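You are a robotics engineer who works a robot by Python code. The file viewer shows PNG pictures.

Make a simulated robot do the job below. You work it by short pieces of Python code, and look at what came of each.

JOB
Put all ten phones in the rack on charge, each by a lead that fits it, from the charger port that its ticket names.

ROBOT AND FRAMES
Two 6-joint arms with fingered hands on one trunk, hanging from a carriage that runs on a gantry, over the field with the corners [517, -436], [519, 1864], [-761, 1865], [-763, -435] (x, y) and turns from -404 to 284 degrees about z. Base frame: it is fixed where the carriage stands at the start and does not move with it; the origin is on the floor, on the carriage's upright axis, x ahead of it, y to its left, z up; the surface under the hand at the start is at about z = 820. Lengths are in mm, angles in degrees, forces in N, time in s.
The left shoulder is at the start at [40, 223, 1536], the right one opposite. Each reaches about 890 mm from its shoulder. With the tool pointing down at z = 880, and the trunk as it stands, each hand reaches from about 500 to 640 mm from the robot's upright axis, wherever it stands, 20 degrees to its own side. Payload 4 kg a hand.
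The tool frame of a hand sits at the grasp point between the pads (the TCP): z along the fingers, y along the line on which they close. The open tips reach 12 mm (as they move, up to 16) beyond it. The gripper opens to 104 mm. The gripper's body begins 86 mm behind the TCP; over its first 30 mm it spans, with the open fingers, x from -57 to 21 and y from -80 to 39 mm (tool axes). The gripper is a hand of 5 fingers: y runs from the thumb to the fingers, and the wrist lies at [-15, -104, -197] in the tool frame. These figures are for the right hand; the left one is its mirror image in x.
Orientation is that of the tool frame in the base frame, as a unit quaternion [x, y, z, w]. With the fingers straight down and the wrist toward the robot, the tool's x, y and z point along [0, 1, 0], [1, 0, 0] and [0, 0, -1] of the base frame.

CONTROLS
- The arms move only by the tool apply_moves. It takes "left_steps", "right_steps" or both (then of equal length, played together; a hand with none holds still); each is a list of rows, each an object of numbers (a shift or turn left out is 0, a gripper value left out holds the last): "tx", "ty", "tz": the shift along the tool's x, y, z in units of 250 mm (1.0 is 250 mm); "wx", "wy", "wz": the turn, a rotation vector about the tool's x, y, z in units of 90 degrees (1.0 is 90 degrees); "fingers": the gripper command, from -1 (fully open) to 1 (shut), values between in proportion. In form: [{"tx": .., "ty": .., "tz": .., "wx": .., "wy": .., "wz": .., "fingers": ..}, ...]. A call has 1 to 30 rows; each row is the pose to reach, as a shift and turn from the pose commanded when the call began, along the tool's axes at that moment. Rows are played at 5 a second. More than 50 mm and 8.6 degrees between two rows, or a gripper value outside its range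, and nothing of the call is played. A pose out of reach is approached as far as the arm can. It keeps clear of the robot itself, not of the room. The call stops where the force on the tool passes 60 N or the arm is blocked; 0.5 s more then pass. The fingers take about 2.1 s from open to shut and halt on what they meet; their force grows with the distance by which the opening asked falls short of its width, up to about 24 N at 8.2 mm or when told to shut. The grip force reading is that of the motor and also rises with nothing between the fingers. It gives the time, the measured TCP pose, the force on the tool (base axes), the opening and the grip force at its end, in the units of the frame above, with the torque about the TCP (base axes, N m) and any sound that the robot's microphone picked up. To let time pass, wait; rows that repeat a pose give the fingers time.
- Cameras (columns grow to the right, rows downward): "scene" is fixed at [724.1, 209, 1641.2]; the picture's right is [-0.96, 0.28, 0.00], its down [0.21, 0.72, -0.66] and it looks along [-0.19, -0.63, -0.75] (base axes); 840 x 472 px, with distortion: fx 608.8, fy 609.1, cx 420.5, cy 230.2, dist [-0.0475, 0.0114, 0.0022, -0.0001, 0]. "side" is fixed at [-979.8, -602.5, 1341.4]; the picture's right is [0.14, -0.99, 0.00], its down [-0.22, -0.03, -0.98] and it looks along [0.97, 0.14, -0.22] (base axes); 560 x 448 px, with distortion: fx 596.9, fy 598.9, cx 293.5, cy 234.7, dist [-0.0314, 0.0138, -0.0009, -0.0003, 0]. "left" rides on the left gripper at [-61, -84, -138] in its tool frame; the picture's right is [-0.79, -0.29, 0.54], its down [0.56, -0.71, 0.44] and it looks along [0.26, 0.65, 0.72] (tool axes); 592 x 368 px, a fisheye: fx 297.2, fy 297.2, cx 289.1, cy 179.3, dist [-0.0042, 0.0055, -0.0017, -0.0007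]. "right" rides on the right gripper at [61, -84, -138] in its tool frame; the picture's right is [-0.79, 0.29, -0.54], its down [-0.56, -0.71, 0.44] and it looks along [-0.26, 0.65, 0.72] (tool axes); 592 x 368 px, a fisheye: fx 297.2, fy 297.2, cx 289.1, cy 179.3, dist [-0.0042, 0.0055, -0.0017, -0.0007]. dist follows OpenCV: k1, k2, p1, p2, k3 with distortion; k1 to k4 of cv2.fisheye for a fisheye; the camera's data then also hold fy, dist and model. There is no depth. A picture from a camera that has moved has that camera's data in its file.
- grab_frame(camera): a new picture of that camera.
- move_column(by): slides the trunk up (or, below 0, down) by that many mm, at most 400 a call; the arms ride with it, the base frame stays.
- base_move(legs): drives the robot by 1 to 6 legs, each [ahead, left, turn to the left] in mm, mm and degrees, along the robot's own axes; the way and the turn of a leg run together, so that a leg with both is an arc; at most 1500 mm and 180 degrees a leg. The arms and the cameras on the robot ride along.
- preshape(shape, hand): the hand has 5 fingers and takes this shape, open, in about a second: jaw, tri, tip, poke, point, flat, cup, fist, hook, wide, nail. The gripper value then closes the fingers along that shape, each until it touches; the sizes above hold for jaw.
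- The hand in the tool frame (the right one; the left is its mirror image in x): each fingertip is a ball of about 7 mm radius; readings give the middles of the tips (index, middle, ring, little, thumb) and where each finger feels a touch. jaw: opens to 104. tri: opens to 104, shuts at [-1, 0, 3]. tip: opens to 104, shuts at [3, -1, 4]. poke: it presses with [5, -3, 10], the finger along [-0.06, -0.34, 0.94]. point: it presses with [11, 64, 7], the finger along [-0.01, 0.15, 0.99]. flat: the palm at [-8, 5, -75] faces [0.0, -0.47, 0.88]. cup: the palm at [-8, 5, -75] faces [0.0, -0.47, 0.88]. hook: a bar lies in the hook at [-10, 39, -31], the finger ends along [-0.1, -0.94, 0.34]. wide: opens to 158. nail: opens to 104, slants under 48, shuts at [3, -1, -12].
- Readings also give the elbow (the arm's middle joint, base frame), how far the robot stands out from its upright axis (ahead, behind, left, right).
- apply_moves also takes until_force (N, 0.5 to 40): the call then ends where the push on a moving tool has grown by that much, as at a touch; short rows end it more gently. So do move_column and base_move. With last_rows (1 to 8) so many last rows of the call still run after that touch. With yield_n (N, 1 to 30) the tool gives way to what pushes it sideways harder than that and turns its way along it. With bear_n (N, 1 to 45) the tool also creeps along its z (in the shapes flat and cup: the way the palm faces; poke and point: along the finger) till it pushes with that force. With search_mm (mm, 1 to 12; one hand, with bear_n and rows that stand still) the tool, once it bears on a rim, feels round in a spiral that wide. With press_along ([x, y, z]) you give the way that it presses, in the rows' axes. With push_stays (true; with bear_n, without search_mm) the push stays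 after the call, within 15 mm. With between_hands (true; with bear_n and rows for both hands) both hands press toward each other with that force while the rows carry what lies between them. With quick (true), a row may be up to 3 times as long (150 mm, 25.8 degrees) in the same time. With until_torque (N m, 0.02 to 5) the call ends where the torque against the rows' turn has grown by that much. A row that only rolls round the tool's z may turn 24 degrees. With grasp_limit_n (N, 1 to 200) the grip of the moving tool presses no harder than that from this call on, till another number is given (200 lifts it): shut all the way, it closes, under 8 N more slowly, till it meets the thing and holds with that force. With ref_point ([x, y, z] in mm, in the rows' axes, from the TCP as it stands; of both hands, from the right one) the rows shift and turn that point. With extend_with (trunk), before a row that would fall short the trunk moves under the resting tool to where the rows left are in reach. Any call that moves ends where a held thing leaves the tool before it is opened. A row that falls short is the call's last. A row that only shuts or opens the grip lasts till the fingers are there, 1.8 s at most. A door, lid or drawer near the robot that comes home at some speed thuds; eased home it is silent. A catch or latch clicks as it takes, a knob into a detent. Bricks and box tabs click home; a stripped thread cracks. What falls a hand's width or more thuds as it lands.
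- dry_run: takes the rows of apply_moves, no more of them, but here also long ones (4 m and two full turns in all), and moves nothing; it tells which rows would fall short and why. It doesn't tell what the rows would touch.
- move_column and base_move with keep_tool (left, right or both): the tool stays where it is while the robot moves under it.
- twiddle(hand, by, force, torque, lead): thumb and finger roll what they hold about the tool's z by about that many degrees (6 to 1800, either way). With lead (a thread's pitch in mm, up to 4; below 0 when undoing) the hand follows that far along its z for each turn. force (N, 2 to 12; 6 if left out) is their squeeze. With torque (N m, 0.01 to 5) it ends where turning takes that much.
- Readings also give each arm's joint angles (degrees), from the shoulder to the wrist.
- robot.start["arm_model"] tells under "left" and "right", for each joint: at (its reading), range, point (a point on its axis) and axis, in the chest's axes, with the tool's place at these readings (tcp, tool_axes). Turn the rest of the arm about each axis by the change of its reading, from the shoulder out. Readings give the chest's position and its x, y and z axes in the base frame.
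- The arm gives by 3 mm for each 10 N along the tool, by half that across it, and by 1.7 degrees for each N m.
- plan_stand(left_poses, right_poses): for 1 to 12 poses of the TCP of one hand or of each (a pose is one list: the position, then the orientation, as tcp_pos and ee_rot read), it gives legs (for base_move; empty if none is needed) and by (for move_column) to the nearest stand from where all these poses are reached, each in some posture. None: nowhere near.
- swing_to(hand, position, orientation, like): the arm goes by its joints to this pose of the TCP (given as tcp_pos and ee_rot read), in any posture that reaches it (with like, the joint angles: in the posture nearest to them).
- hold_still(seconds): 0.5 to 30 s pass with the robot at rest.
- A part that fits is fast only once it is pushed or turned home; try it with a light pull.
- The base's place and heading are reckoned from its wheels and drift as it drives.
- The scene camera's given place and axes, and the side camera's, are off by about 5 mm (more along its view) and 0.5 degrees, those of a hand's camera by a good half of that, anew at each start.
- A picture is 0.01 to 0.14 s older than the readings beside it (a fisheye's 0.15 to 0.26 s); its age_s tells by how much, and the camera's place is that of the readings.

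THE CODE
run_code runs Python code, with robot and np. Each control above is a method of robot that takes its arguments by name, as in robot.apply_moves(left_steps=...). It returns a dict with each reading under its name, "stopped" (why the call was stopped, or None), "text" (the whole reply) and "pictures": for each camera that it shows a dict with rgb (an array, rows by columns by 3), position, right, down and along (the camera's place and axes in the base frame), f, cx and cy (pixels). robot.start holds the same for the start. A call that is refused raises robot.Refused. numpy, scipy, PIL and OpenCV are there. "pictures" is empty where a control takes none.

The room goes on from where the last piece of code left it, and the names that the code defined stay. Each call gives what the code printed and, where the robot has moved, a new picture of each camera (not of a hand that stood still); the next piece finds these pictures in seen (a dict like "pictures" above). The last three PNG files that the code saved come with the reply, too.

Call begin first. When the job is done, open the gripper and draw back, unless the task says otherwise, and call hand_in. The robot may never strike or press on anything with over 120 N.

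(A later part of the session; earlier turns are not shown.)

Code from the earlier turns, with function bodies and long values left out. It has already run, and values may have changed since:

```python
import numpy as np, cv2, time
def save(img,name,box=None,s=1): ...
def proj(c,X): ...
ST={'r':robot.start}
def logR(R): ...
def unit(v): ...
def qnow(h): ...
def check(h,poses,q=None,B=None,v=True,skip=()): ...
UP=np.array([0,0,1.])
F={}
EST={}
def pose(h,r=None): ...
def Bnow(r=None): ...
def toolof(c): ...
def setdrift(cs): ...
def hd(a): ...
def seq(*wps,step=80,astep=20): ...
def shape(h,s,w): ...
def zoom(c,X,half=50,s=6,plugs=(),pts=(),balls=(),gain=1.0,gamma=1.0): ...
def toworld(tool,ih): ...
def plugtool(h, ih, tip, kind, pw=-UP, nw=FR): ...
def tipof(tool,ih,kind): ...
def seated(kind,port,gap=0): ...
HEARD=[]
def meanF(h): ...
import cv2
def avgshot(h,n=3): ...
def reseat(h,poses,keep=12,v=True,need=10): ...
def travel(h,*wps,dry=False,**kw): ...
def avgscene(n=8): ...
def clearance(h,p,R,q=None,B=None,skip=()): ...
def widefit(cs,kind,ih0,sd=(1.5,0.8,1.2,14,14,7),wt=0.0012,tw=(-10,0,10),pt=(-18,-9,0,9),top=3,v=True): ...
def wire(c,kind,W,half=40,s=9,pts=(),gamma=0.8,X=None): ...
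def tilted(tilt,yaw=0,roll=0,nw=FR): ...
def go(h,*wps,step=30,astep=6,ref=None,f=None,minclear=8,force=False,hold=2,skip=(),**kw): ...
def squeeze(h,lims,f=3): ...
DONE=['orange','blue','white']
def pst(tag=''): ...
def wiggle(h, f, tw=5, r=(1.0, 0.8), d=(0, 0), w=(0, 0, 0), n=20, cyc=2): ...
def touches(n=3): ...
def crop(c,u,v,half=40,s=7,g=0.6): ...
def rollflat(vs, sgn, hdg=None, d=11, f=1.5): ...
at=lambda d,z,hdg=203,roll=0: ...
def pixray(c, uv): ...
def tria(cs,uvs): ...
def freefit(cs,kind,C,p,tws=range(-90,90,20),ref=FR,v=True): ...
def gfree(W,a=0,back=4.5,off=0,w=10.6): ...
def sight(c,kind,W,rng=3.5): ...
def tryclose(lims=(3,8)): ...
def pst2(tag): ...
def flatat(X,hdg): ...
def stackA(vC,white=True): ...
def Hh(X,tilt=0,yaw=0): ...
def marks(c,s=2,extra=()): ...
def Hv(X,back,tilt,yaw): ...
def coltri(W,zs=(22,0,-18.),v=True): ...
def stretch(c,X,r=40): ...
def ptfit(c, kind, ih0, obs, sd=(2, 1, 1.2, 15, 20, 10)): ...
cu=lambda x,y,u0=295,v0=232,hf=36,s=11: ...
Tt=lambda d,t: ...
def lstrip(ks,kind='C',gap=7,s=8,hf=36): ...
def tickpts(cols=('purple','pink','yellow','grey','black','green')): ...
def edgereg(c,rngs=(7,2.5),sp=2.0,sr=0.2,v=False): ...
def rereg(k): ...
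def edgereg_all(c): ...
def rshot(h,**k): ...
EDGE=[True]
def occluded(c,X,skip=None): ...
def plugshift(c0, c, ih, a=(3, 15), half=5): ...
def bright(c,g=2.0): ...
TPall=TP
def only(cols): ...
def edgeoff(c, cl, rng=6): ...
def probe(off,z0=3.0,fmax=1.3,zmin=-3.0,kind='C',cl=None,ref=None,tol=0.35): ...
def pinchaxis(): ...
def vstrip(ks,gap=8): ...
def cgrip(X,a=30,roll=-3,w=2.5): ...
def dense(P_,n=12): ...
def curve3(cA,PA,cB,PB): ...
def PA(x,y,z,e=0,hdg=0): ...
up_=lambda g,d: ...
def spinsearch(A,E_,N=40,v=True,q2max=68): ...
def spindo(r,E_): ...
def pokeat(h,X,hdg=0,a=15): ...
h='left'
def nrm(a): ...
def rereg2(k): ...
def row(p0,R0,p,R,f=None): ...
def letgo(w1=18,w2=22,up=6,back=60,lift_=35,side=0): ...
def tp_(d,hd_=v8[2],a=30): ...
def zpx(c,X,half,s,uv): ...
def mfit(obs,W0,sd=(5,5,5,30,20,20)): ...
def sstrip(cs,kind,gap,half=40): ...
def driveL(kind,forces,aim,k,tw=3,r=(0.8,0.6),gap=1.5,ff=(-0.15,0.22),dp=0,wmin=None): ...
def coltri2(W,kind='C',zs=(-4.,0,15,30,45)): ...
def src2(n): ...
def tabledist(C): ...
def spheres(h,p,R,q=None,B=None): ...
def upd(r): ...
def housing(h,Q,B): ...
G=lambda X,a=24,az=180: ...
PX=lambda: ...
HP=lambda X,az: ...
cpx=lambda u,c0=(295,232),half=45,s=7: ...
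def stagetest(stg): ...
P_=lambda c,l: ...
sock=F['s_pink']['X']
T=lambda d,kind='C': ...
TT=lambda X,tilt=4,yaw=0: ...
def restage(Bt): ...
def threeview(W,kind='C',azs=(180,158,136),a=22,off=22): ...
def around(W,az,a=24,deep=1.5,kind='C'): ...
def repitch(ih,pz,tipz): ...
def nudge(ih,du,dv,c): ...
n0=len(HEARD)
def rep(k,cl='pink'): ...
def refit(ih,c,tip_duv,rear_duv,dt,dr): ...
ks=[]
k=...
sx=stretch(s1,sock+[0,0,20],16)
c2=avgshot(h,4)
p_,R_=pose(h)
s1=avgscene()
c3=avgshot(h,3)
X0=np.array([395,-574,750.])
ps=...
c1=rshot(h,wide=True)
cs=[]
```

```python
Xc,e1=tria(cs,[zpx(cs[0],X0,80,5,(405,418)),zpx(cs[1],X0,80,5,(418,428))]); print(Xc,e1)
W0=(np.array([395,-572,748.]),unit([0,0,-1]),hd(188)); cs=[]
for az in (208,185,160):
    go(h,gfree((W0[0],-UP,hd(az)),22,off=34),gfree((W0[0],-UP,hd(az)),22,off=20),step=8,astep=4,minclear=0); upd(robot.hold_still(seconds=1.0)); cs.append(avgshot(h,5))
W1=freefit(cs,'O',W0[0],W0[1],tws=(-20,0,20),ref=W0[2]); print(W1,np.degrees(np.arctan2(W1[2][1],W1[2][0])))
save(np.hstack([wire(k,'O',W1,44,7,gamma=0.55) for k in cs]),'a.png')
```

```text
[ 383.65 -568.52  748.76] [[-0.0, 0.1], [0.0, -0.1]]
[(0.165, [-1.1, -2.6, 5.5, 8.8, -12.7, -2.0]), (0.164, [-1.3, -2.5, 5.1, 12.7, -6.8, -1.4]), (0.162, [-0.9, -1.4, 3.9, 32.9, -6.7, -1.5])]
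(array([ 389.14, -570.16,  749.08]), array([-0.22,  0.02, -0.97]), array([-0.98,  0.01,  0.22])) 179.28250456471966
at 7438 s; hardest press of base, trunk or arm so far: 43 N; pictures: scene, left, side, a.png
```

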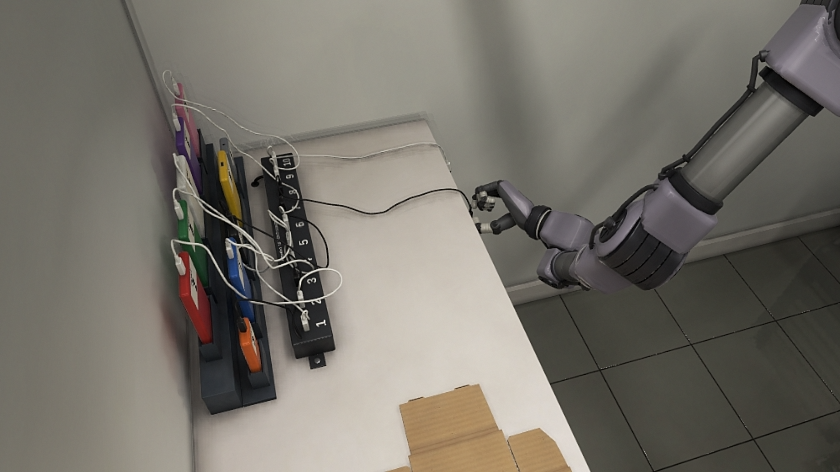

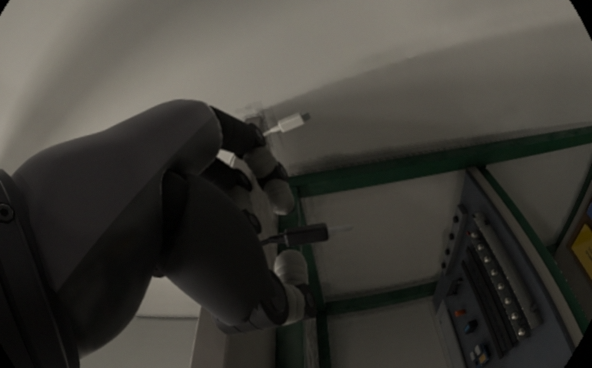

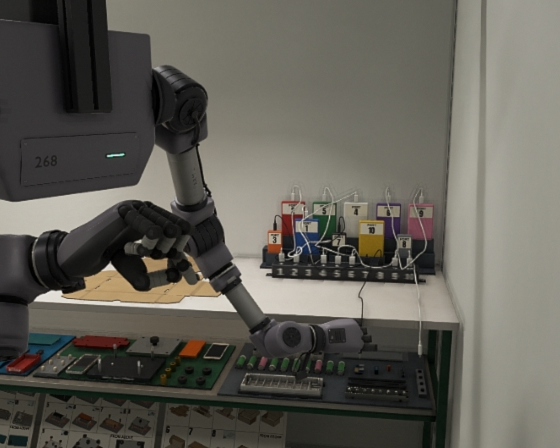

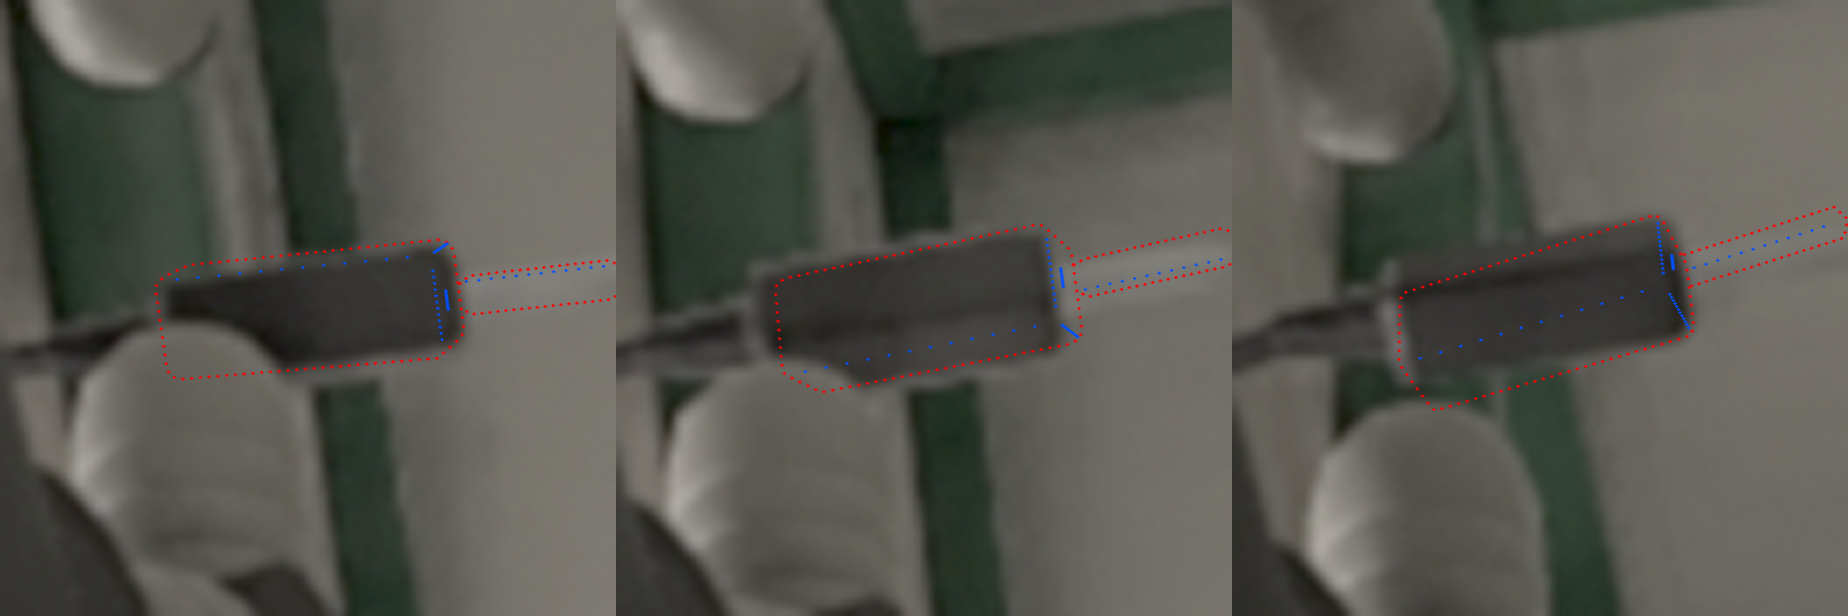

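```python
Xz=W1[0].copy(); Z=lambda i,u:zpx(cs[i],Xz,44,7,u)
Xr,e1=tria(cs,[Z(0,(163,335)),Z(1,(139,332)),Z(2,(160,322))]); Xf,e2=tria(cs,[Z(0,(455,297)),Z(1,(439,290)),Z(2,(446,275))]); print(Xr,e1,Xf,e2,np.linalg.norm(Xf-Xr))
p_=unit(Xf-Xr); n_=hd(106); W2=((Xr+Xf)/2,p_,unit(n_-p_*(p_@n_))); print(W2)
for it in range(2):
    uv=[sight(c,'O',W2) for c in cs]; X1,e1=tria(cs,[u_[0] for u_ in uv]); W2=(X1,W2[1],W2[2]); print(np.round(X1,1),e1,[round(float(u_[1]),2) for u_ in uv])
save(np.hstack([wire(k,'O',W2,44,7,gamma=0.55) for k in cs]),'a.png'); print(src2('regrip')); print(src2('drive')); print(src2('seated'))
```

```text
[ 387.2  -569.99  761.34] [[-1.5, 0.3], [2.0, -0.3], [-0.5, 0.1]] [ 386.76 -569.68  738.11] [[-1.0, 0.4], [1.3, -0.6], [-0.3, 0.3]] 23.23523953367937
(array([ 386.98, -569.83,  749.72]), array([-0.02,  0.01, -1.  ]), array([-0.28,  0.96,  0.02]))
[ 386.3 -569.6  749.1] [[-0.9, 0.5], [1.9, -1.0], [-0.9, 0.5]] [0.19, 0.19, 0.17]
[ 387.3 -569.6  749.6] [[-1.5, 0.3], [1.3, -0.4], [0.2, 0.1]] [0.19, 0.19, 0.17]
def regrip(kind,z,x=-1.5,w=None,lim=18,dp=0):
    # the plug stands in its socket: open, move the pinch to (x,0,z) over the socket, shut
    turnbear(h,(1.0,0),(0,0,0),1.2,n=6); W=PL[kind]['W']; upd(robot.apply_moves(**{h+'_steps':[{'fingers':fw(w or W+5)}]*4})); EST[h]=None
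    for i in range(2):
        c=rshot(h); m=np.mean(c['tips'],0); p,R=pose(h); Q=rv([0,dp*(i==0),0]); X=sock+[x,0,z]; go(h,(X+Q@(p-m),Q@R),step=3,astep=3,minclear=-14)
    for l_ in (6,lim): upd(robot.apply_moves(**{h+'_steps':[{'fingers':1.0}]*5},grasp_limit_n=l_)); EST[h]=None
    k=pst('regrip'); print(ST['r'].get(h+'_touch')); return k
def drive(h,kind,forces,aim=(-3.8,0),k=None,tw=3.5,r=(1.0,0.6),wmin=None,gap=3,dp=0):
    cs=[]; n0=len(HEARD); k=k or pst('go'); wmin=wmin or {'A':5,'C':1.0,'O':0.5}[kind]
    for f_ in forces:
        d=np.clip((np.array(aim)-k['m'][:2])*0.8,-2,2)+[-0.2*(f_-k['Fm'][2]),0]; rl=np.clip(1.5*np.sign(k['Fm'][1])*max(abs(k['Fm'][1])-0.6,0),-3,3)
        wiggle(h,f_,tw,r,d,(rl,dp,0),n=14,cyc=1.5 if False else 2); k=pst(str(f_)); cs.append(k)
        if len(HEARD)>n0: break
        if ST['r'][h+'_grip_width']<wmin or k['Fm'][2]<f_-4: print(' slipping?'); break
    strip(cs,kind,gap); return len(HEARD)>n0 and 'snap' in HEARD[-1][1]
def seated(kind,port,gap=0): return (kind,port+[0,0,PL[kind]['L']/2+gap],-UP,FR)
at 7438 s; hardest press of base, trunk or arm so far: 43 N; pictures: a.png
```

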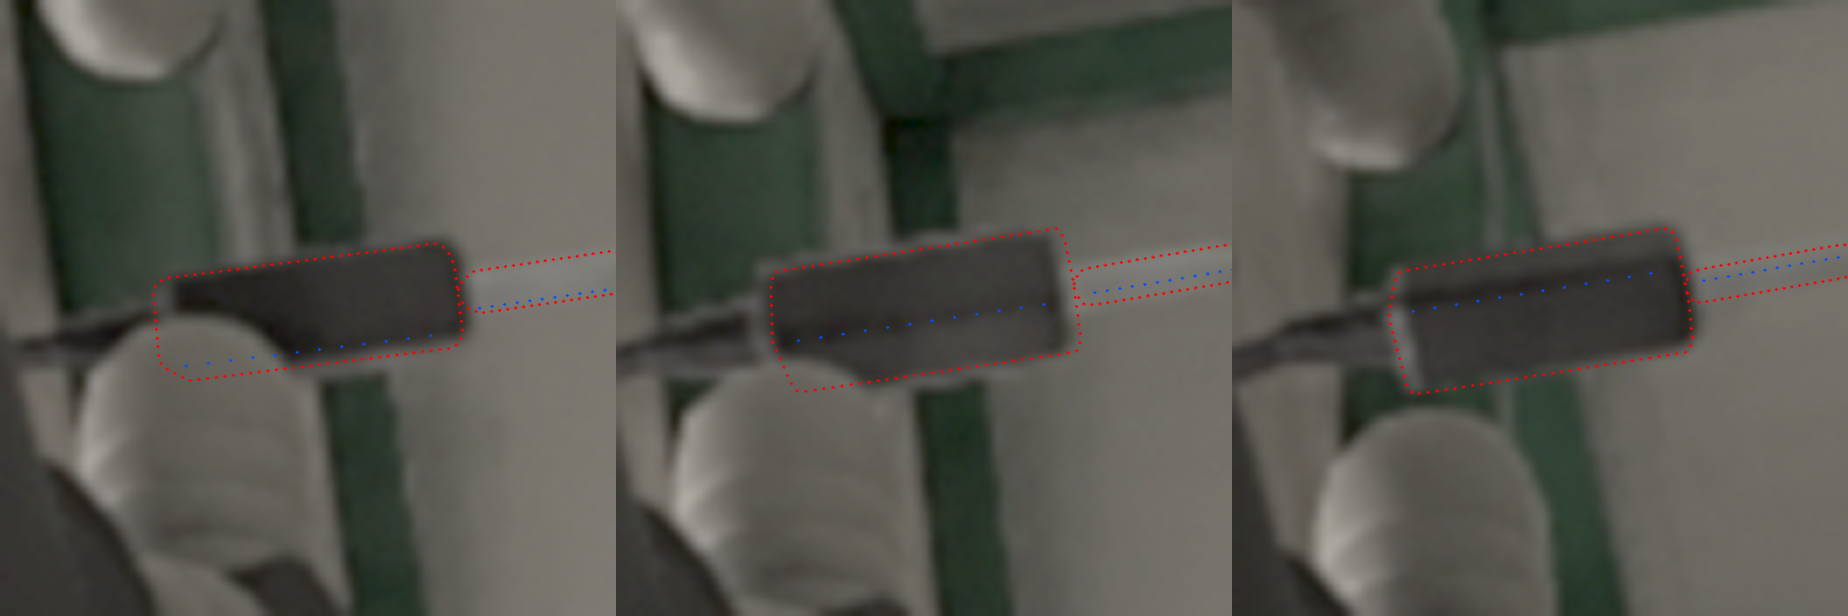

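```python
W2=(np.array([387,-569.7,749.6]),-UP,hd(106))
go(h,gfree((W2[0],-UP,hd(175)),24,off=30),gfree((W2[0],-UP,hd(196)),26,off=28),step=8,astep=4,minclear=0)
c2,c3,W3,u_,ug=around(W2,196,a=26,deep=0.5,kind='O')
save(np.hstack([wire(c2,'O',W3,44,7,gamma=0.55),wire(c3,'O',W3,44,7,gamma=0.55),crop(c3,295,232,44,7,0.55)]),'a.png')
```

```text
slab 17 18
[ -7.59  -1.98 -11.08] [ 387.08 -569.11  748.37] [ 0.22  1.36 18.96]
now [ -9.06  -2.43 -13.27] [293.77 233.57] [-1.45  0.71] [291.81 232.93] None []
at 7448 s; hardest press of base, trunk or arm so far: 43 N; pictures: scene, left, side, a.png
```

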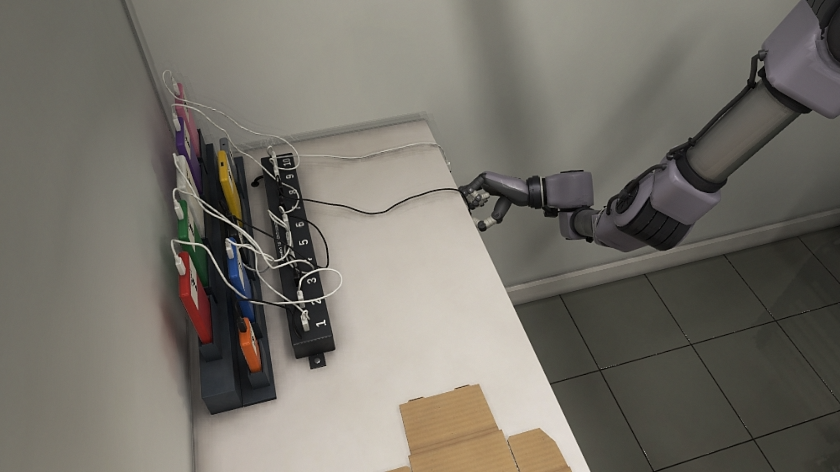

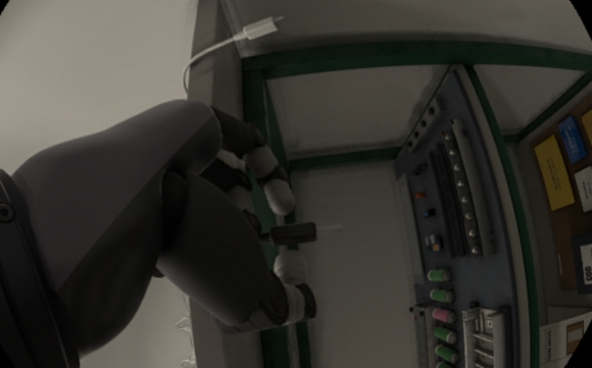

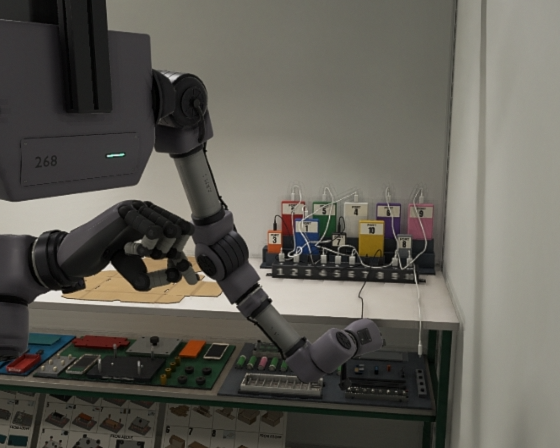

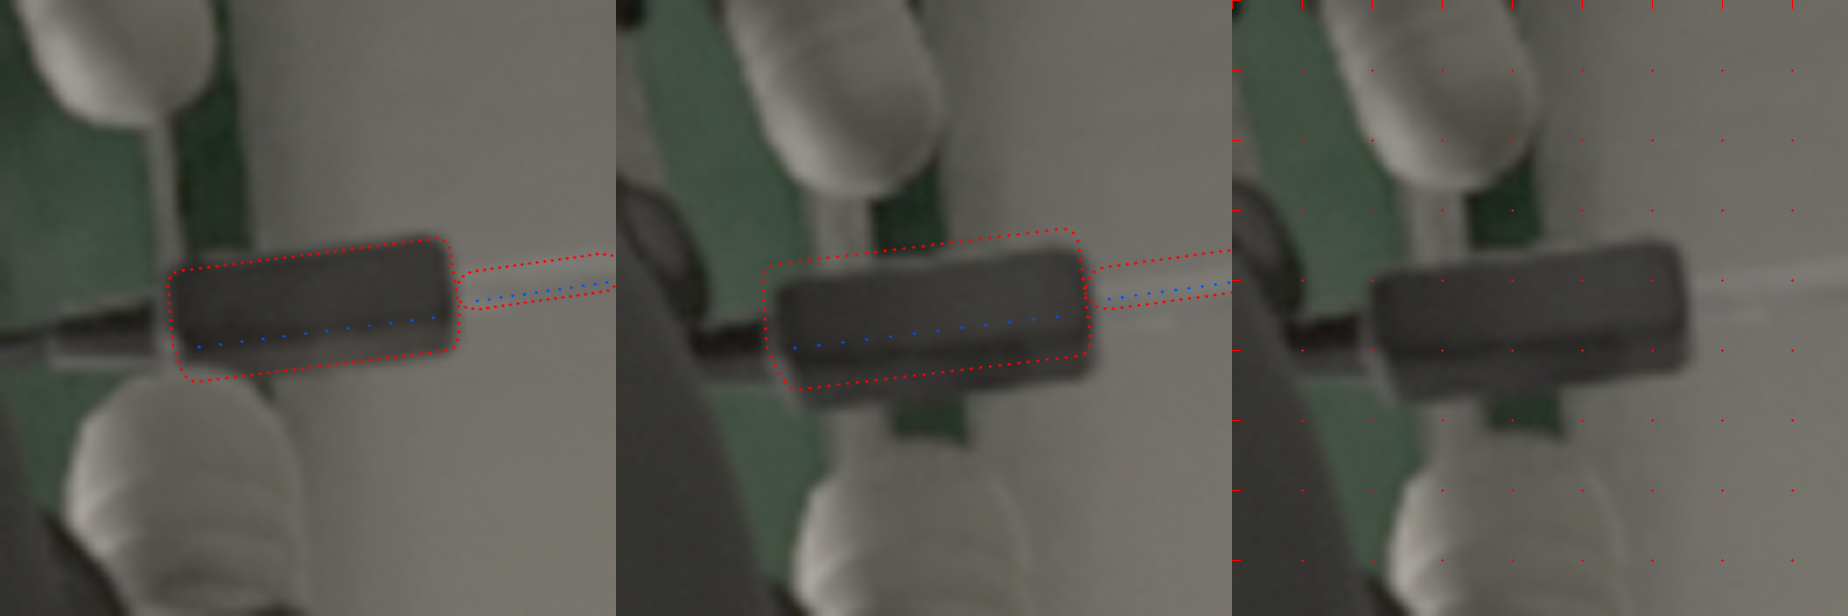

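```python
c4,t=tryclose(lims=(2.5,3)); c5,t=tryclose(lims=(6,9))
tl3=toolof(c3); ih0=(np.array([-7.8,-3.2,-11.5]),tl3[1].T@-UP,tl3[1].T@hd(108)); print(ih0)
ia=widefit([c5],'O',ih0,sd=(2,1.5,1.5,12,9,7),pt=(-10,0,10),tw=(-15,0,15)); print(ia)
save(np.hstack([crop(k,305,232,45,6,0.55) for k in (c4,c5)]+[wire(c5,'O',toworld(toolof(c5),ia),55,6,gamma=0.55)[60:600]]),'a.png')
```

```text
[ -4.6   1.1 -12.1] [ -1.9  -7.  -14. ] 0.8 [[-6.6, 4.4, -12.4], [-1.8, -11.0, -12.5]]
[ -4.6   0.9 -12.1] [ -0.9  -6.9 -14. ] 0.2 [[-5.6, 3.3, -12.3], [-0.1, -9.2, -14.4]]
(array([ -7.8,  -3.2, -11.5]), array([-0.87, -0.23,  0.43]), array([ 0.24, -0.97, -0.03]))
 wide [(0.143, [1.6, -0.7, 0.2, 1.5, -9.1, -2.6]), (0.138, [1.6, -0.3, 0.6, 13.1, -9.4, 0.6]), (0.045, [-2.9, 0.3, 0.5, -15.0, 11.5, 2.6])]
(array([ -8.42,  -4.45, -10.01]), array([-0.8 , -0.38,  0.47]), array([ 0.39, -0.92, -0.08]))
at 7459 s; hardest press of base, trunk or arm so far: 43 N; pictures: scene, left, side, a.png
```

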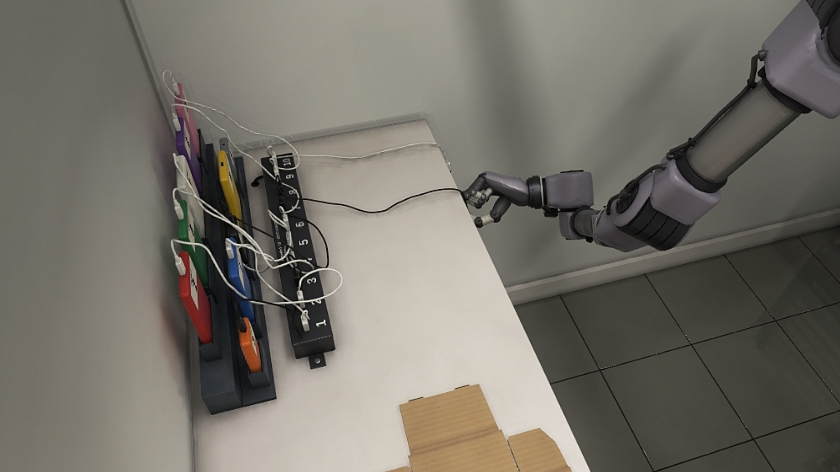

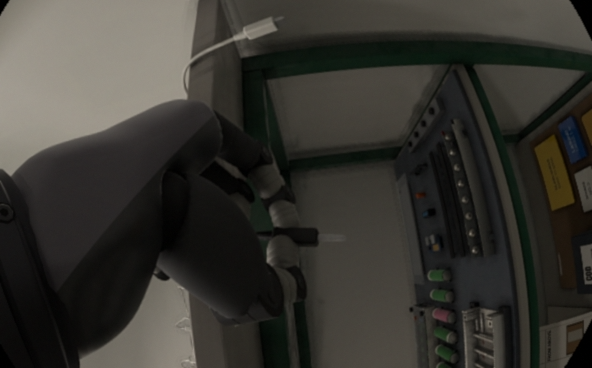

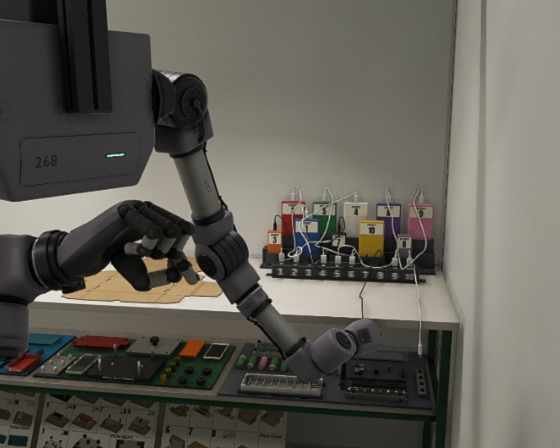

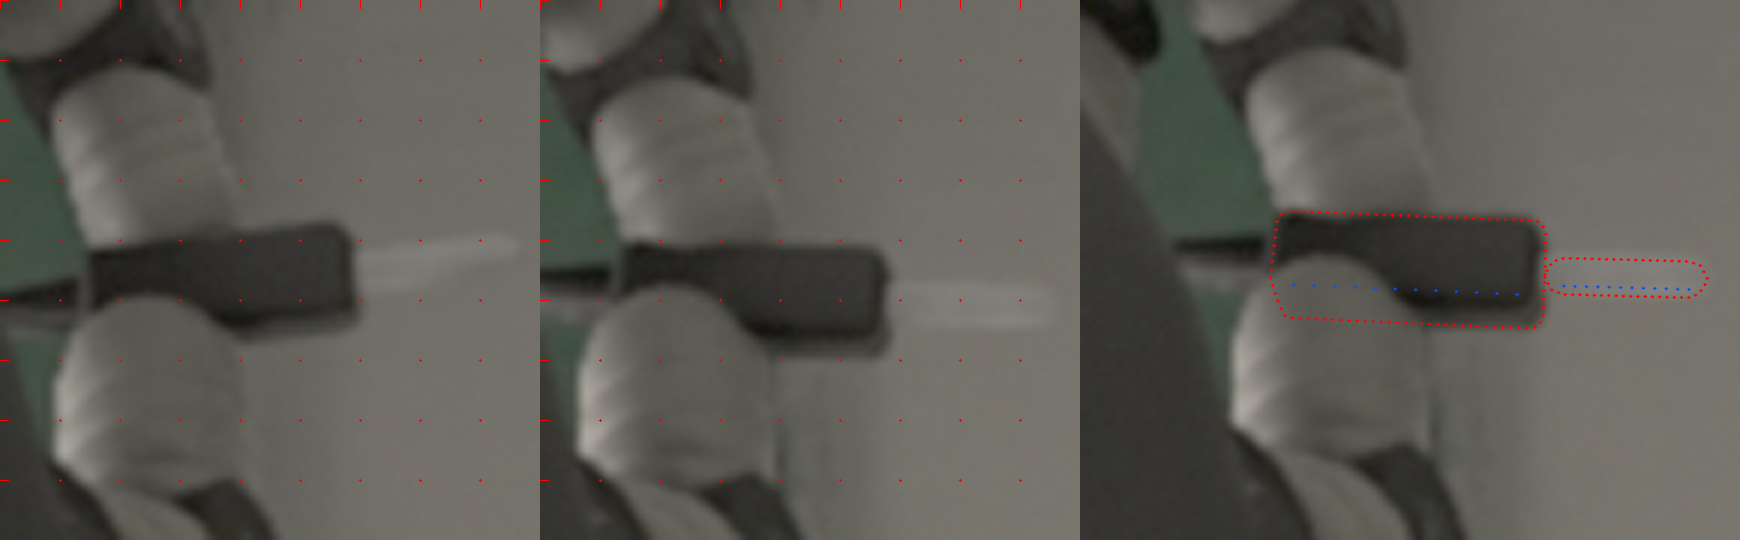

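```python
print(ST['r'][h+'_grip_force']); ih=ia; sock=F['s_grey']['X']; NO=np.array([0,1.,0])
def tiltO(tilt,yaw=0,roll=0):
    p_,n_=tilted(tilt,yaw,roll); return p_,np.cross(p_,n_)*np.sign(np.cross(p_,n_)[1])
TT=lambda X,tilt=4,yaw=0,roll=0:plugtool(h,ih,np.array(X,float),'O',*tiltO(tilt,yaw,roll)); pw,nw=tiltO(2); T=lambda d,kind='O':plugtool(h,ih,sock+np.array(d,float),kind,pw,nw)
tp=tipof(pose(h),ih,'O'); print(tp,np.round(logR(TT(tp,0,16)[1]@pose(h)[1].T),1))
go(h,TT(tp+[-5,0,10],3,10),TT((370,-570,770),12,0),step=6,astep=3,minclear=-2); print(*touches(2)); c6=avgshot(h,3)
ws=[TT((365,-572,830),20,0),TT((410,-580,920),18,0),TT((520,-600,1000),10,0),T([-190,50,90])]
print([clearance(h,*g)[:3] for g in ws+[T([-70,10,60]),T([-12,0,30]),T([0,0,0]),T([0,0,-14])]])
travel(h,*ws,step=20,minclear=-2); print(*touches(2)); c7=avgshot(h,3)
save(np.hstack([wire(k,'O',toworld(toolof(k),ih),55,6,gamma=0.55) for k in (c6,c7)]),'a.png')
```

```text
8.5
[ 391.72 -563.33  721.34] [-9.2 -0.3 -0.6]
[ -5.2   0.6 -11.7] [ -0.8  -7.  -14.2] 0.2 [[-5.6, 3.3, -12.3], [-0.1, -9.2, -14.4]]
[(54.5, 'table', 10), (120.3, 'table', 10), (145.6, 'wally', 6), (109.1, 'wally', 6), (69.1, 'wally', 6), (28.2, 'yellow', 9), (13.6, 'yellow', 9), (6.8, 'grey', 10)]
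  stand [ -50.  -20. 1390. -110.] poses 8 score 40 [-15  60  65 -32 -48  63]
[ -4.7   1.  -12.3] [ -1.4  -7.2 -14.1] 0.2 [[-5.6, 3.3, -12.3], [-0.1, -9.2, -14.4]]
at 7476 s; hardest press of base, trunk or arm so far: 43 N; pictures: scene, right, left, side, a.png
```

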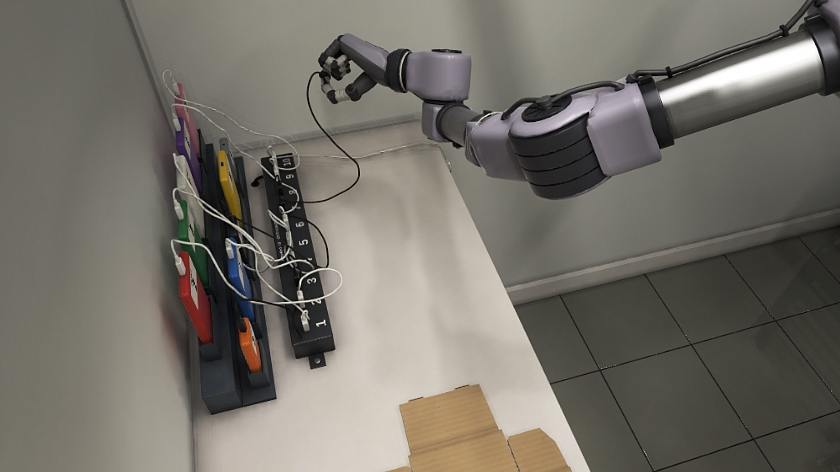

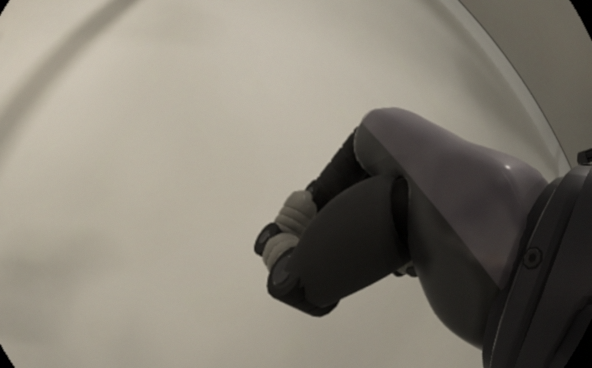

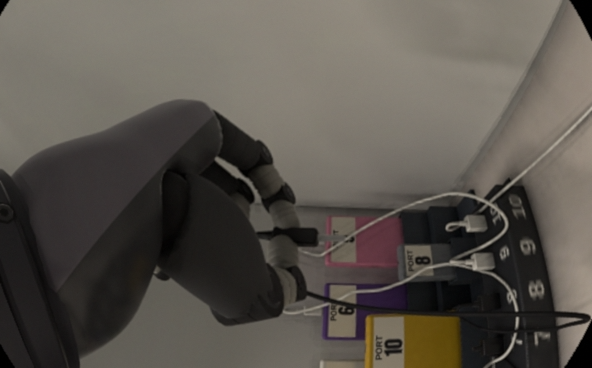

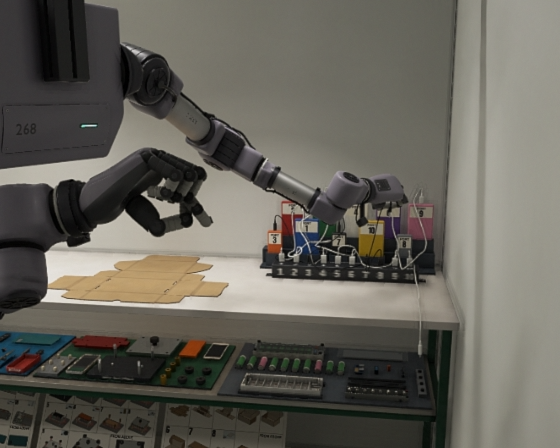

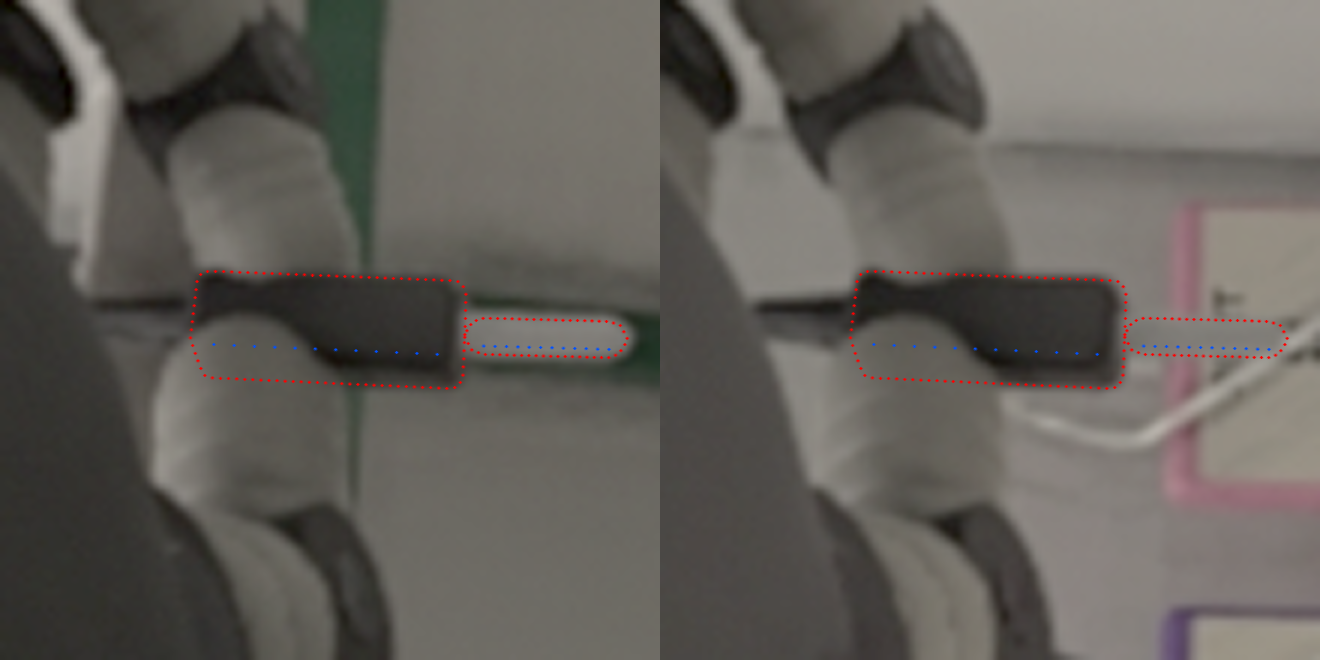

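```python
ps=seq(T([-190,50,90]),T([-70,10,70]),T([-12,0,40]),T([0,0,0]),T([0,0,-14]),T([-50,10,25])); reseat(h,ps,keep=24,need=20); EST[h]=None
EDGE[0]=True; TP=only(['pink','purple','grey','yellow'])
c1=rshot(h,wide=True); print(c1['n'],Bnow(),np.round(qnow(h)))
if c1['n']>=5: setdrift([c1])
print(check(h,ps,v=False)); go(h,T([-130,20,80]),T([-75,0,60]),step=12,minclear=2); c1=avgshot(h,5); s1=avgscene(); print(*touches(2),c1['n'],c1.get('ne'),meanF(h)); Wt=toworld(toolof(c1),ih)
save(np.hstack([zoom(c1,sock+[-20,0,30],120,3,pts=[sock],gamma=0.6),zoom(s1,Wt[0],24,15,plugs=[('O',*Wt)],gamma=0.6),zoom(s1,Wt[0],24,15,gamma=0.6)[:,130:590]]),'a.png')
```

```text
reseat 36 [ 150.  -20. 1340. -110.] way 40 [ -5  44  96 -36 -75  35] [  1  49  62 -40 -49  52]
29 [ 152.95  -20.14 1340.7  -109.69] [ -4.  43.   0.  96. -36. -76.  35.]
drift yaw -0.05 at work [-0.09 -0.38  0.  ]
{'n': 7, 'bad': None, 'margin': 37, 'jump': 24, 'clear': (6.8, 'grey', 10, 5), 'q': array([  1.,  48.,   0.,  63., -40., -49.,  51.])}
[ -5.6   1.2 -11.6] [ -1.3  -7.2 -14.4] 0.2 [[-5.6, 3.3, -12.3], [-0.1, -9.2, -14.4]] 12 None [ 0.36 -0.05 -0.13]
at 7488 s; hardest press of base, trunk or arm so far: 43 N; pictures: scene, right, left, side, a.png
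```

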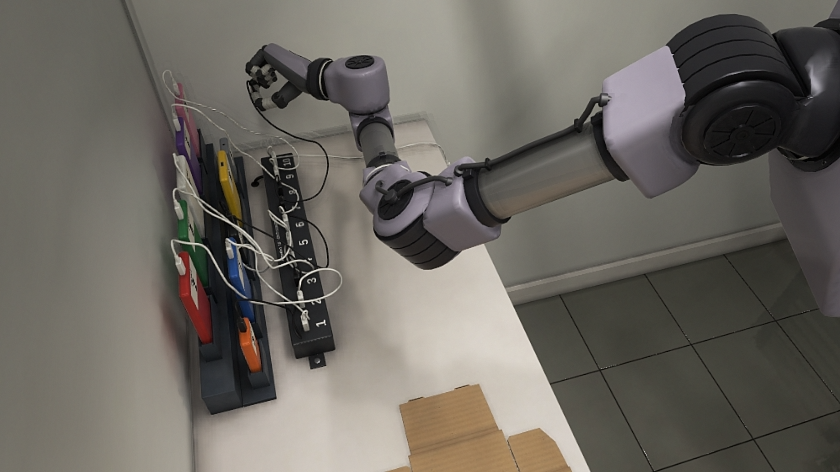

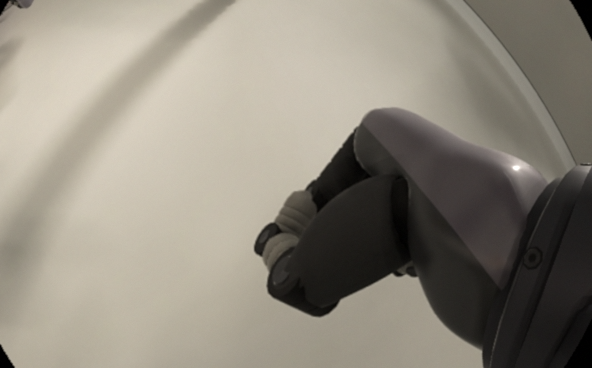

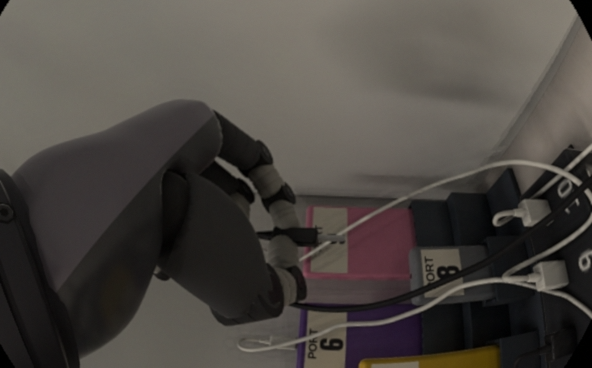

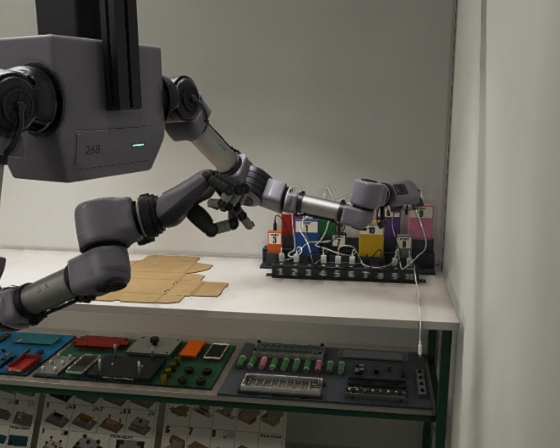

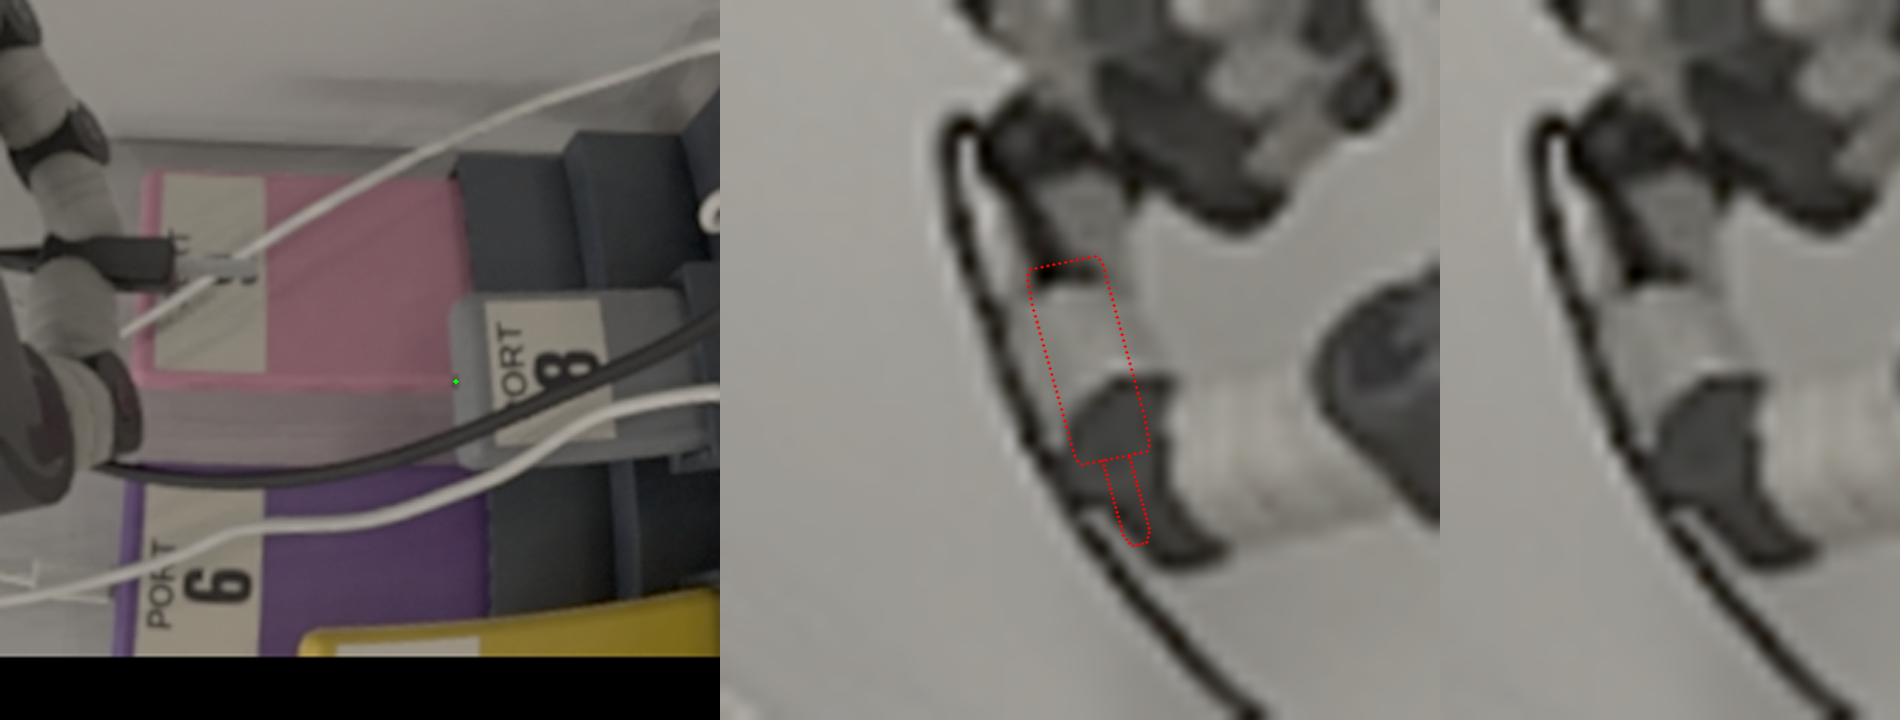

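```python
g=TT(sock+[-85,15,70],2,28); print(check(h,seq(pose(h),g,step=10,astep=5),v=False)); go(h,g,step=8,astep=4,minclear=2); c1=avgshot(h,5); s1=avgscene(); s2=avgscene(); s1['rgb']=((s1['rgb'].astype(float)+s2['rgb'])/2).astype(np.uint8); print(c1['n'],c1.get('ne')); Wt=toworld(toolof(c1),ih)
save(np.hstack([zoom(s1,Wt[0],20,20,plugs=[('O',*Wt)],gamma=0.6),zoom(stretch(s1,Wt[0],14),Wt[0],20,20,gamma=1.0)]),'a.png')
```

```text
{'n': 7, 'bad': None, 'margin': 38, 'jump': 4, 'clear': (58.9, 'wally', 6, 0), 'q': array([ 24.,  38.,   0.,  54., -47., -77.,  41.])}
22 None
at 7491 s; hardest press of base, trunk or arm so far: 43 N; pictures: scene, left, side, a.png
```

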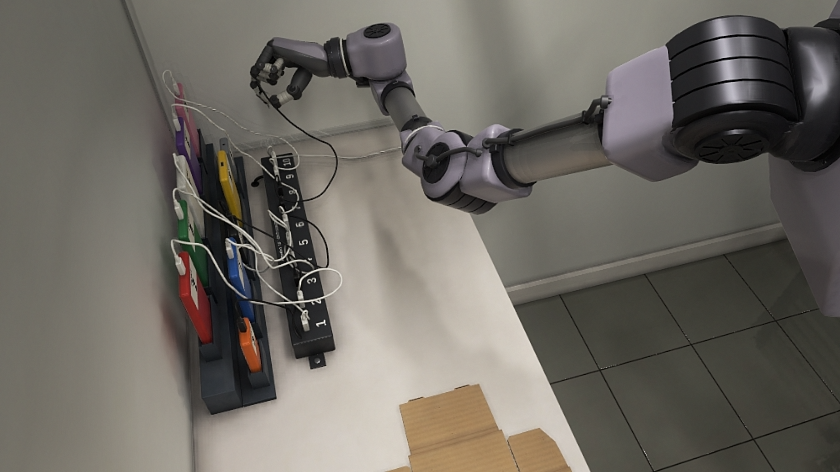

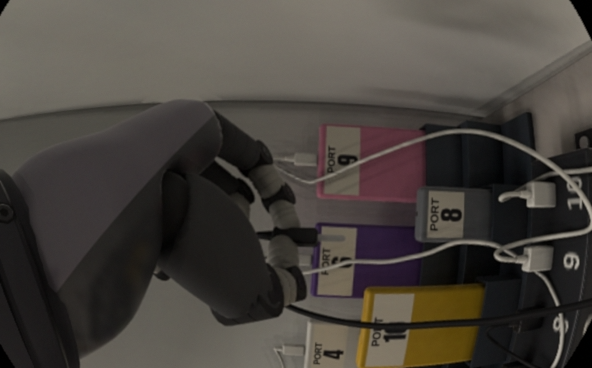

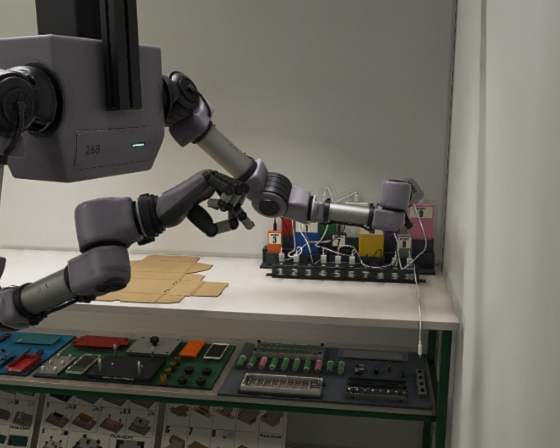

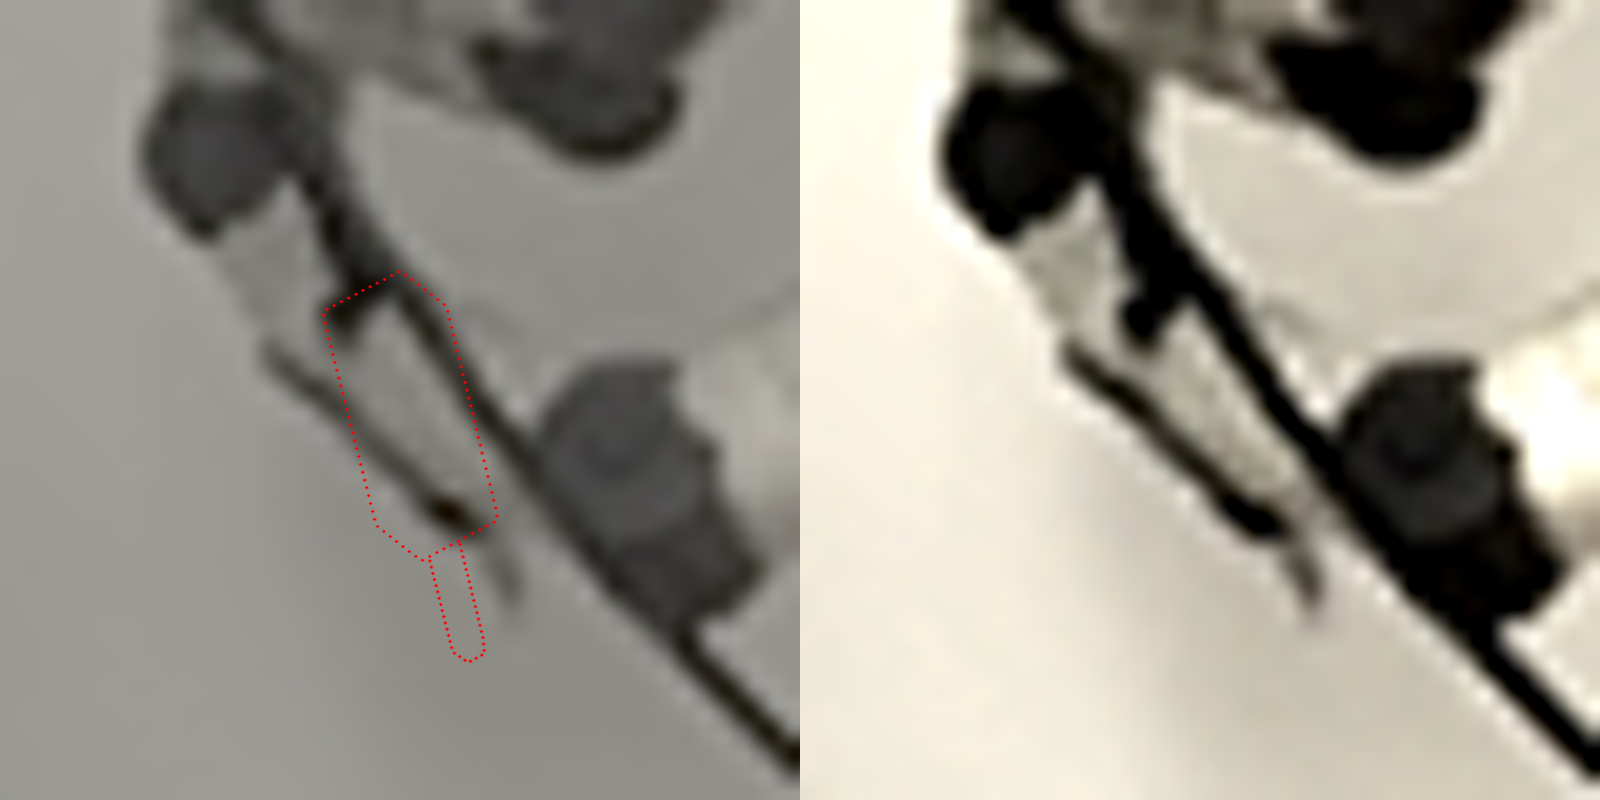

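```python
Xz=Wt[0].copy(); tipW=Wt[0]+25.5*Wt[1]; rearW=Wt[0]-11.5*Wt[1]
Xt,e1=tria([c1,s1],[proj(c1,tipW)+[0.6,0],zpx(s1,Xz,20,20,(516,622))]); Xr,e2=tria([c1,s1],[proj(c1,rearW),zpx(s1,Xz,20,20,(375,298))]); print(np.round(Xt-tipW,1),e1,np.round(Xr-rearW,1),e2,np.linalg.norm(Xt-Xr))
o=c1['position']; onray=lambda X,uv:o+pixray(c1,uv)*((X-o)@pixray(c1,uv))
Xt=onray(Xt,proj(c1,tipW)+[0.6,0]); Xr=onray(Xr,proj(c1,rearW)); pT,RT=toolof(c1); p_=RT.T@unit(Xt-Xr); ihn=(RT.T@(Xt-pT)-25.5*p_,p_,unit(ih[2]-p_*(p_@ih[2]))); print(ih,ihn,np.linalg.norm(Xt-Xr))
Wn=toworld(toolof(c1),ihn); save(np.hstack([zoom(s1,Xz,20,18,plugs=[('O',*Wn)],gamma=0.6),wire(c1,'O',Wn,60,6,gamma=0.55)]),'a.png')
```

```text
[-4.4 -1.   1. ] [[-1.5, -1.2], [0.2, 0.6]] [ 0.5 -0.1  0.3] [[-0.4, -0.3], [0.0, 0.2]] 36.77651540699232
(array([ -8.42,  -4.45, -10.01]), array([-0.8 , -0.38,  0.47]), array([ 0.39, -0.92, -0.08])) (array([ -8.86,  -5.01, -10.85]), array([-0.83, -0.44,  0.34]), array([ 0.43, -0.9 , -0.1 ])) 37.36164351575127
at 7491 s; hardest press of base, trunk or arm so far: 43 N; pictures: a.png
```

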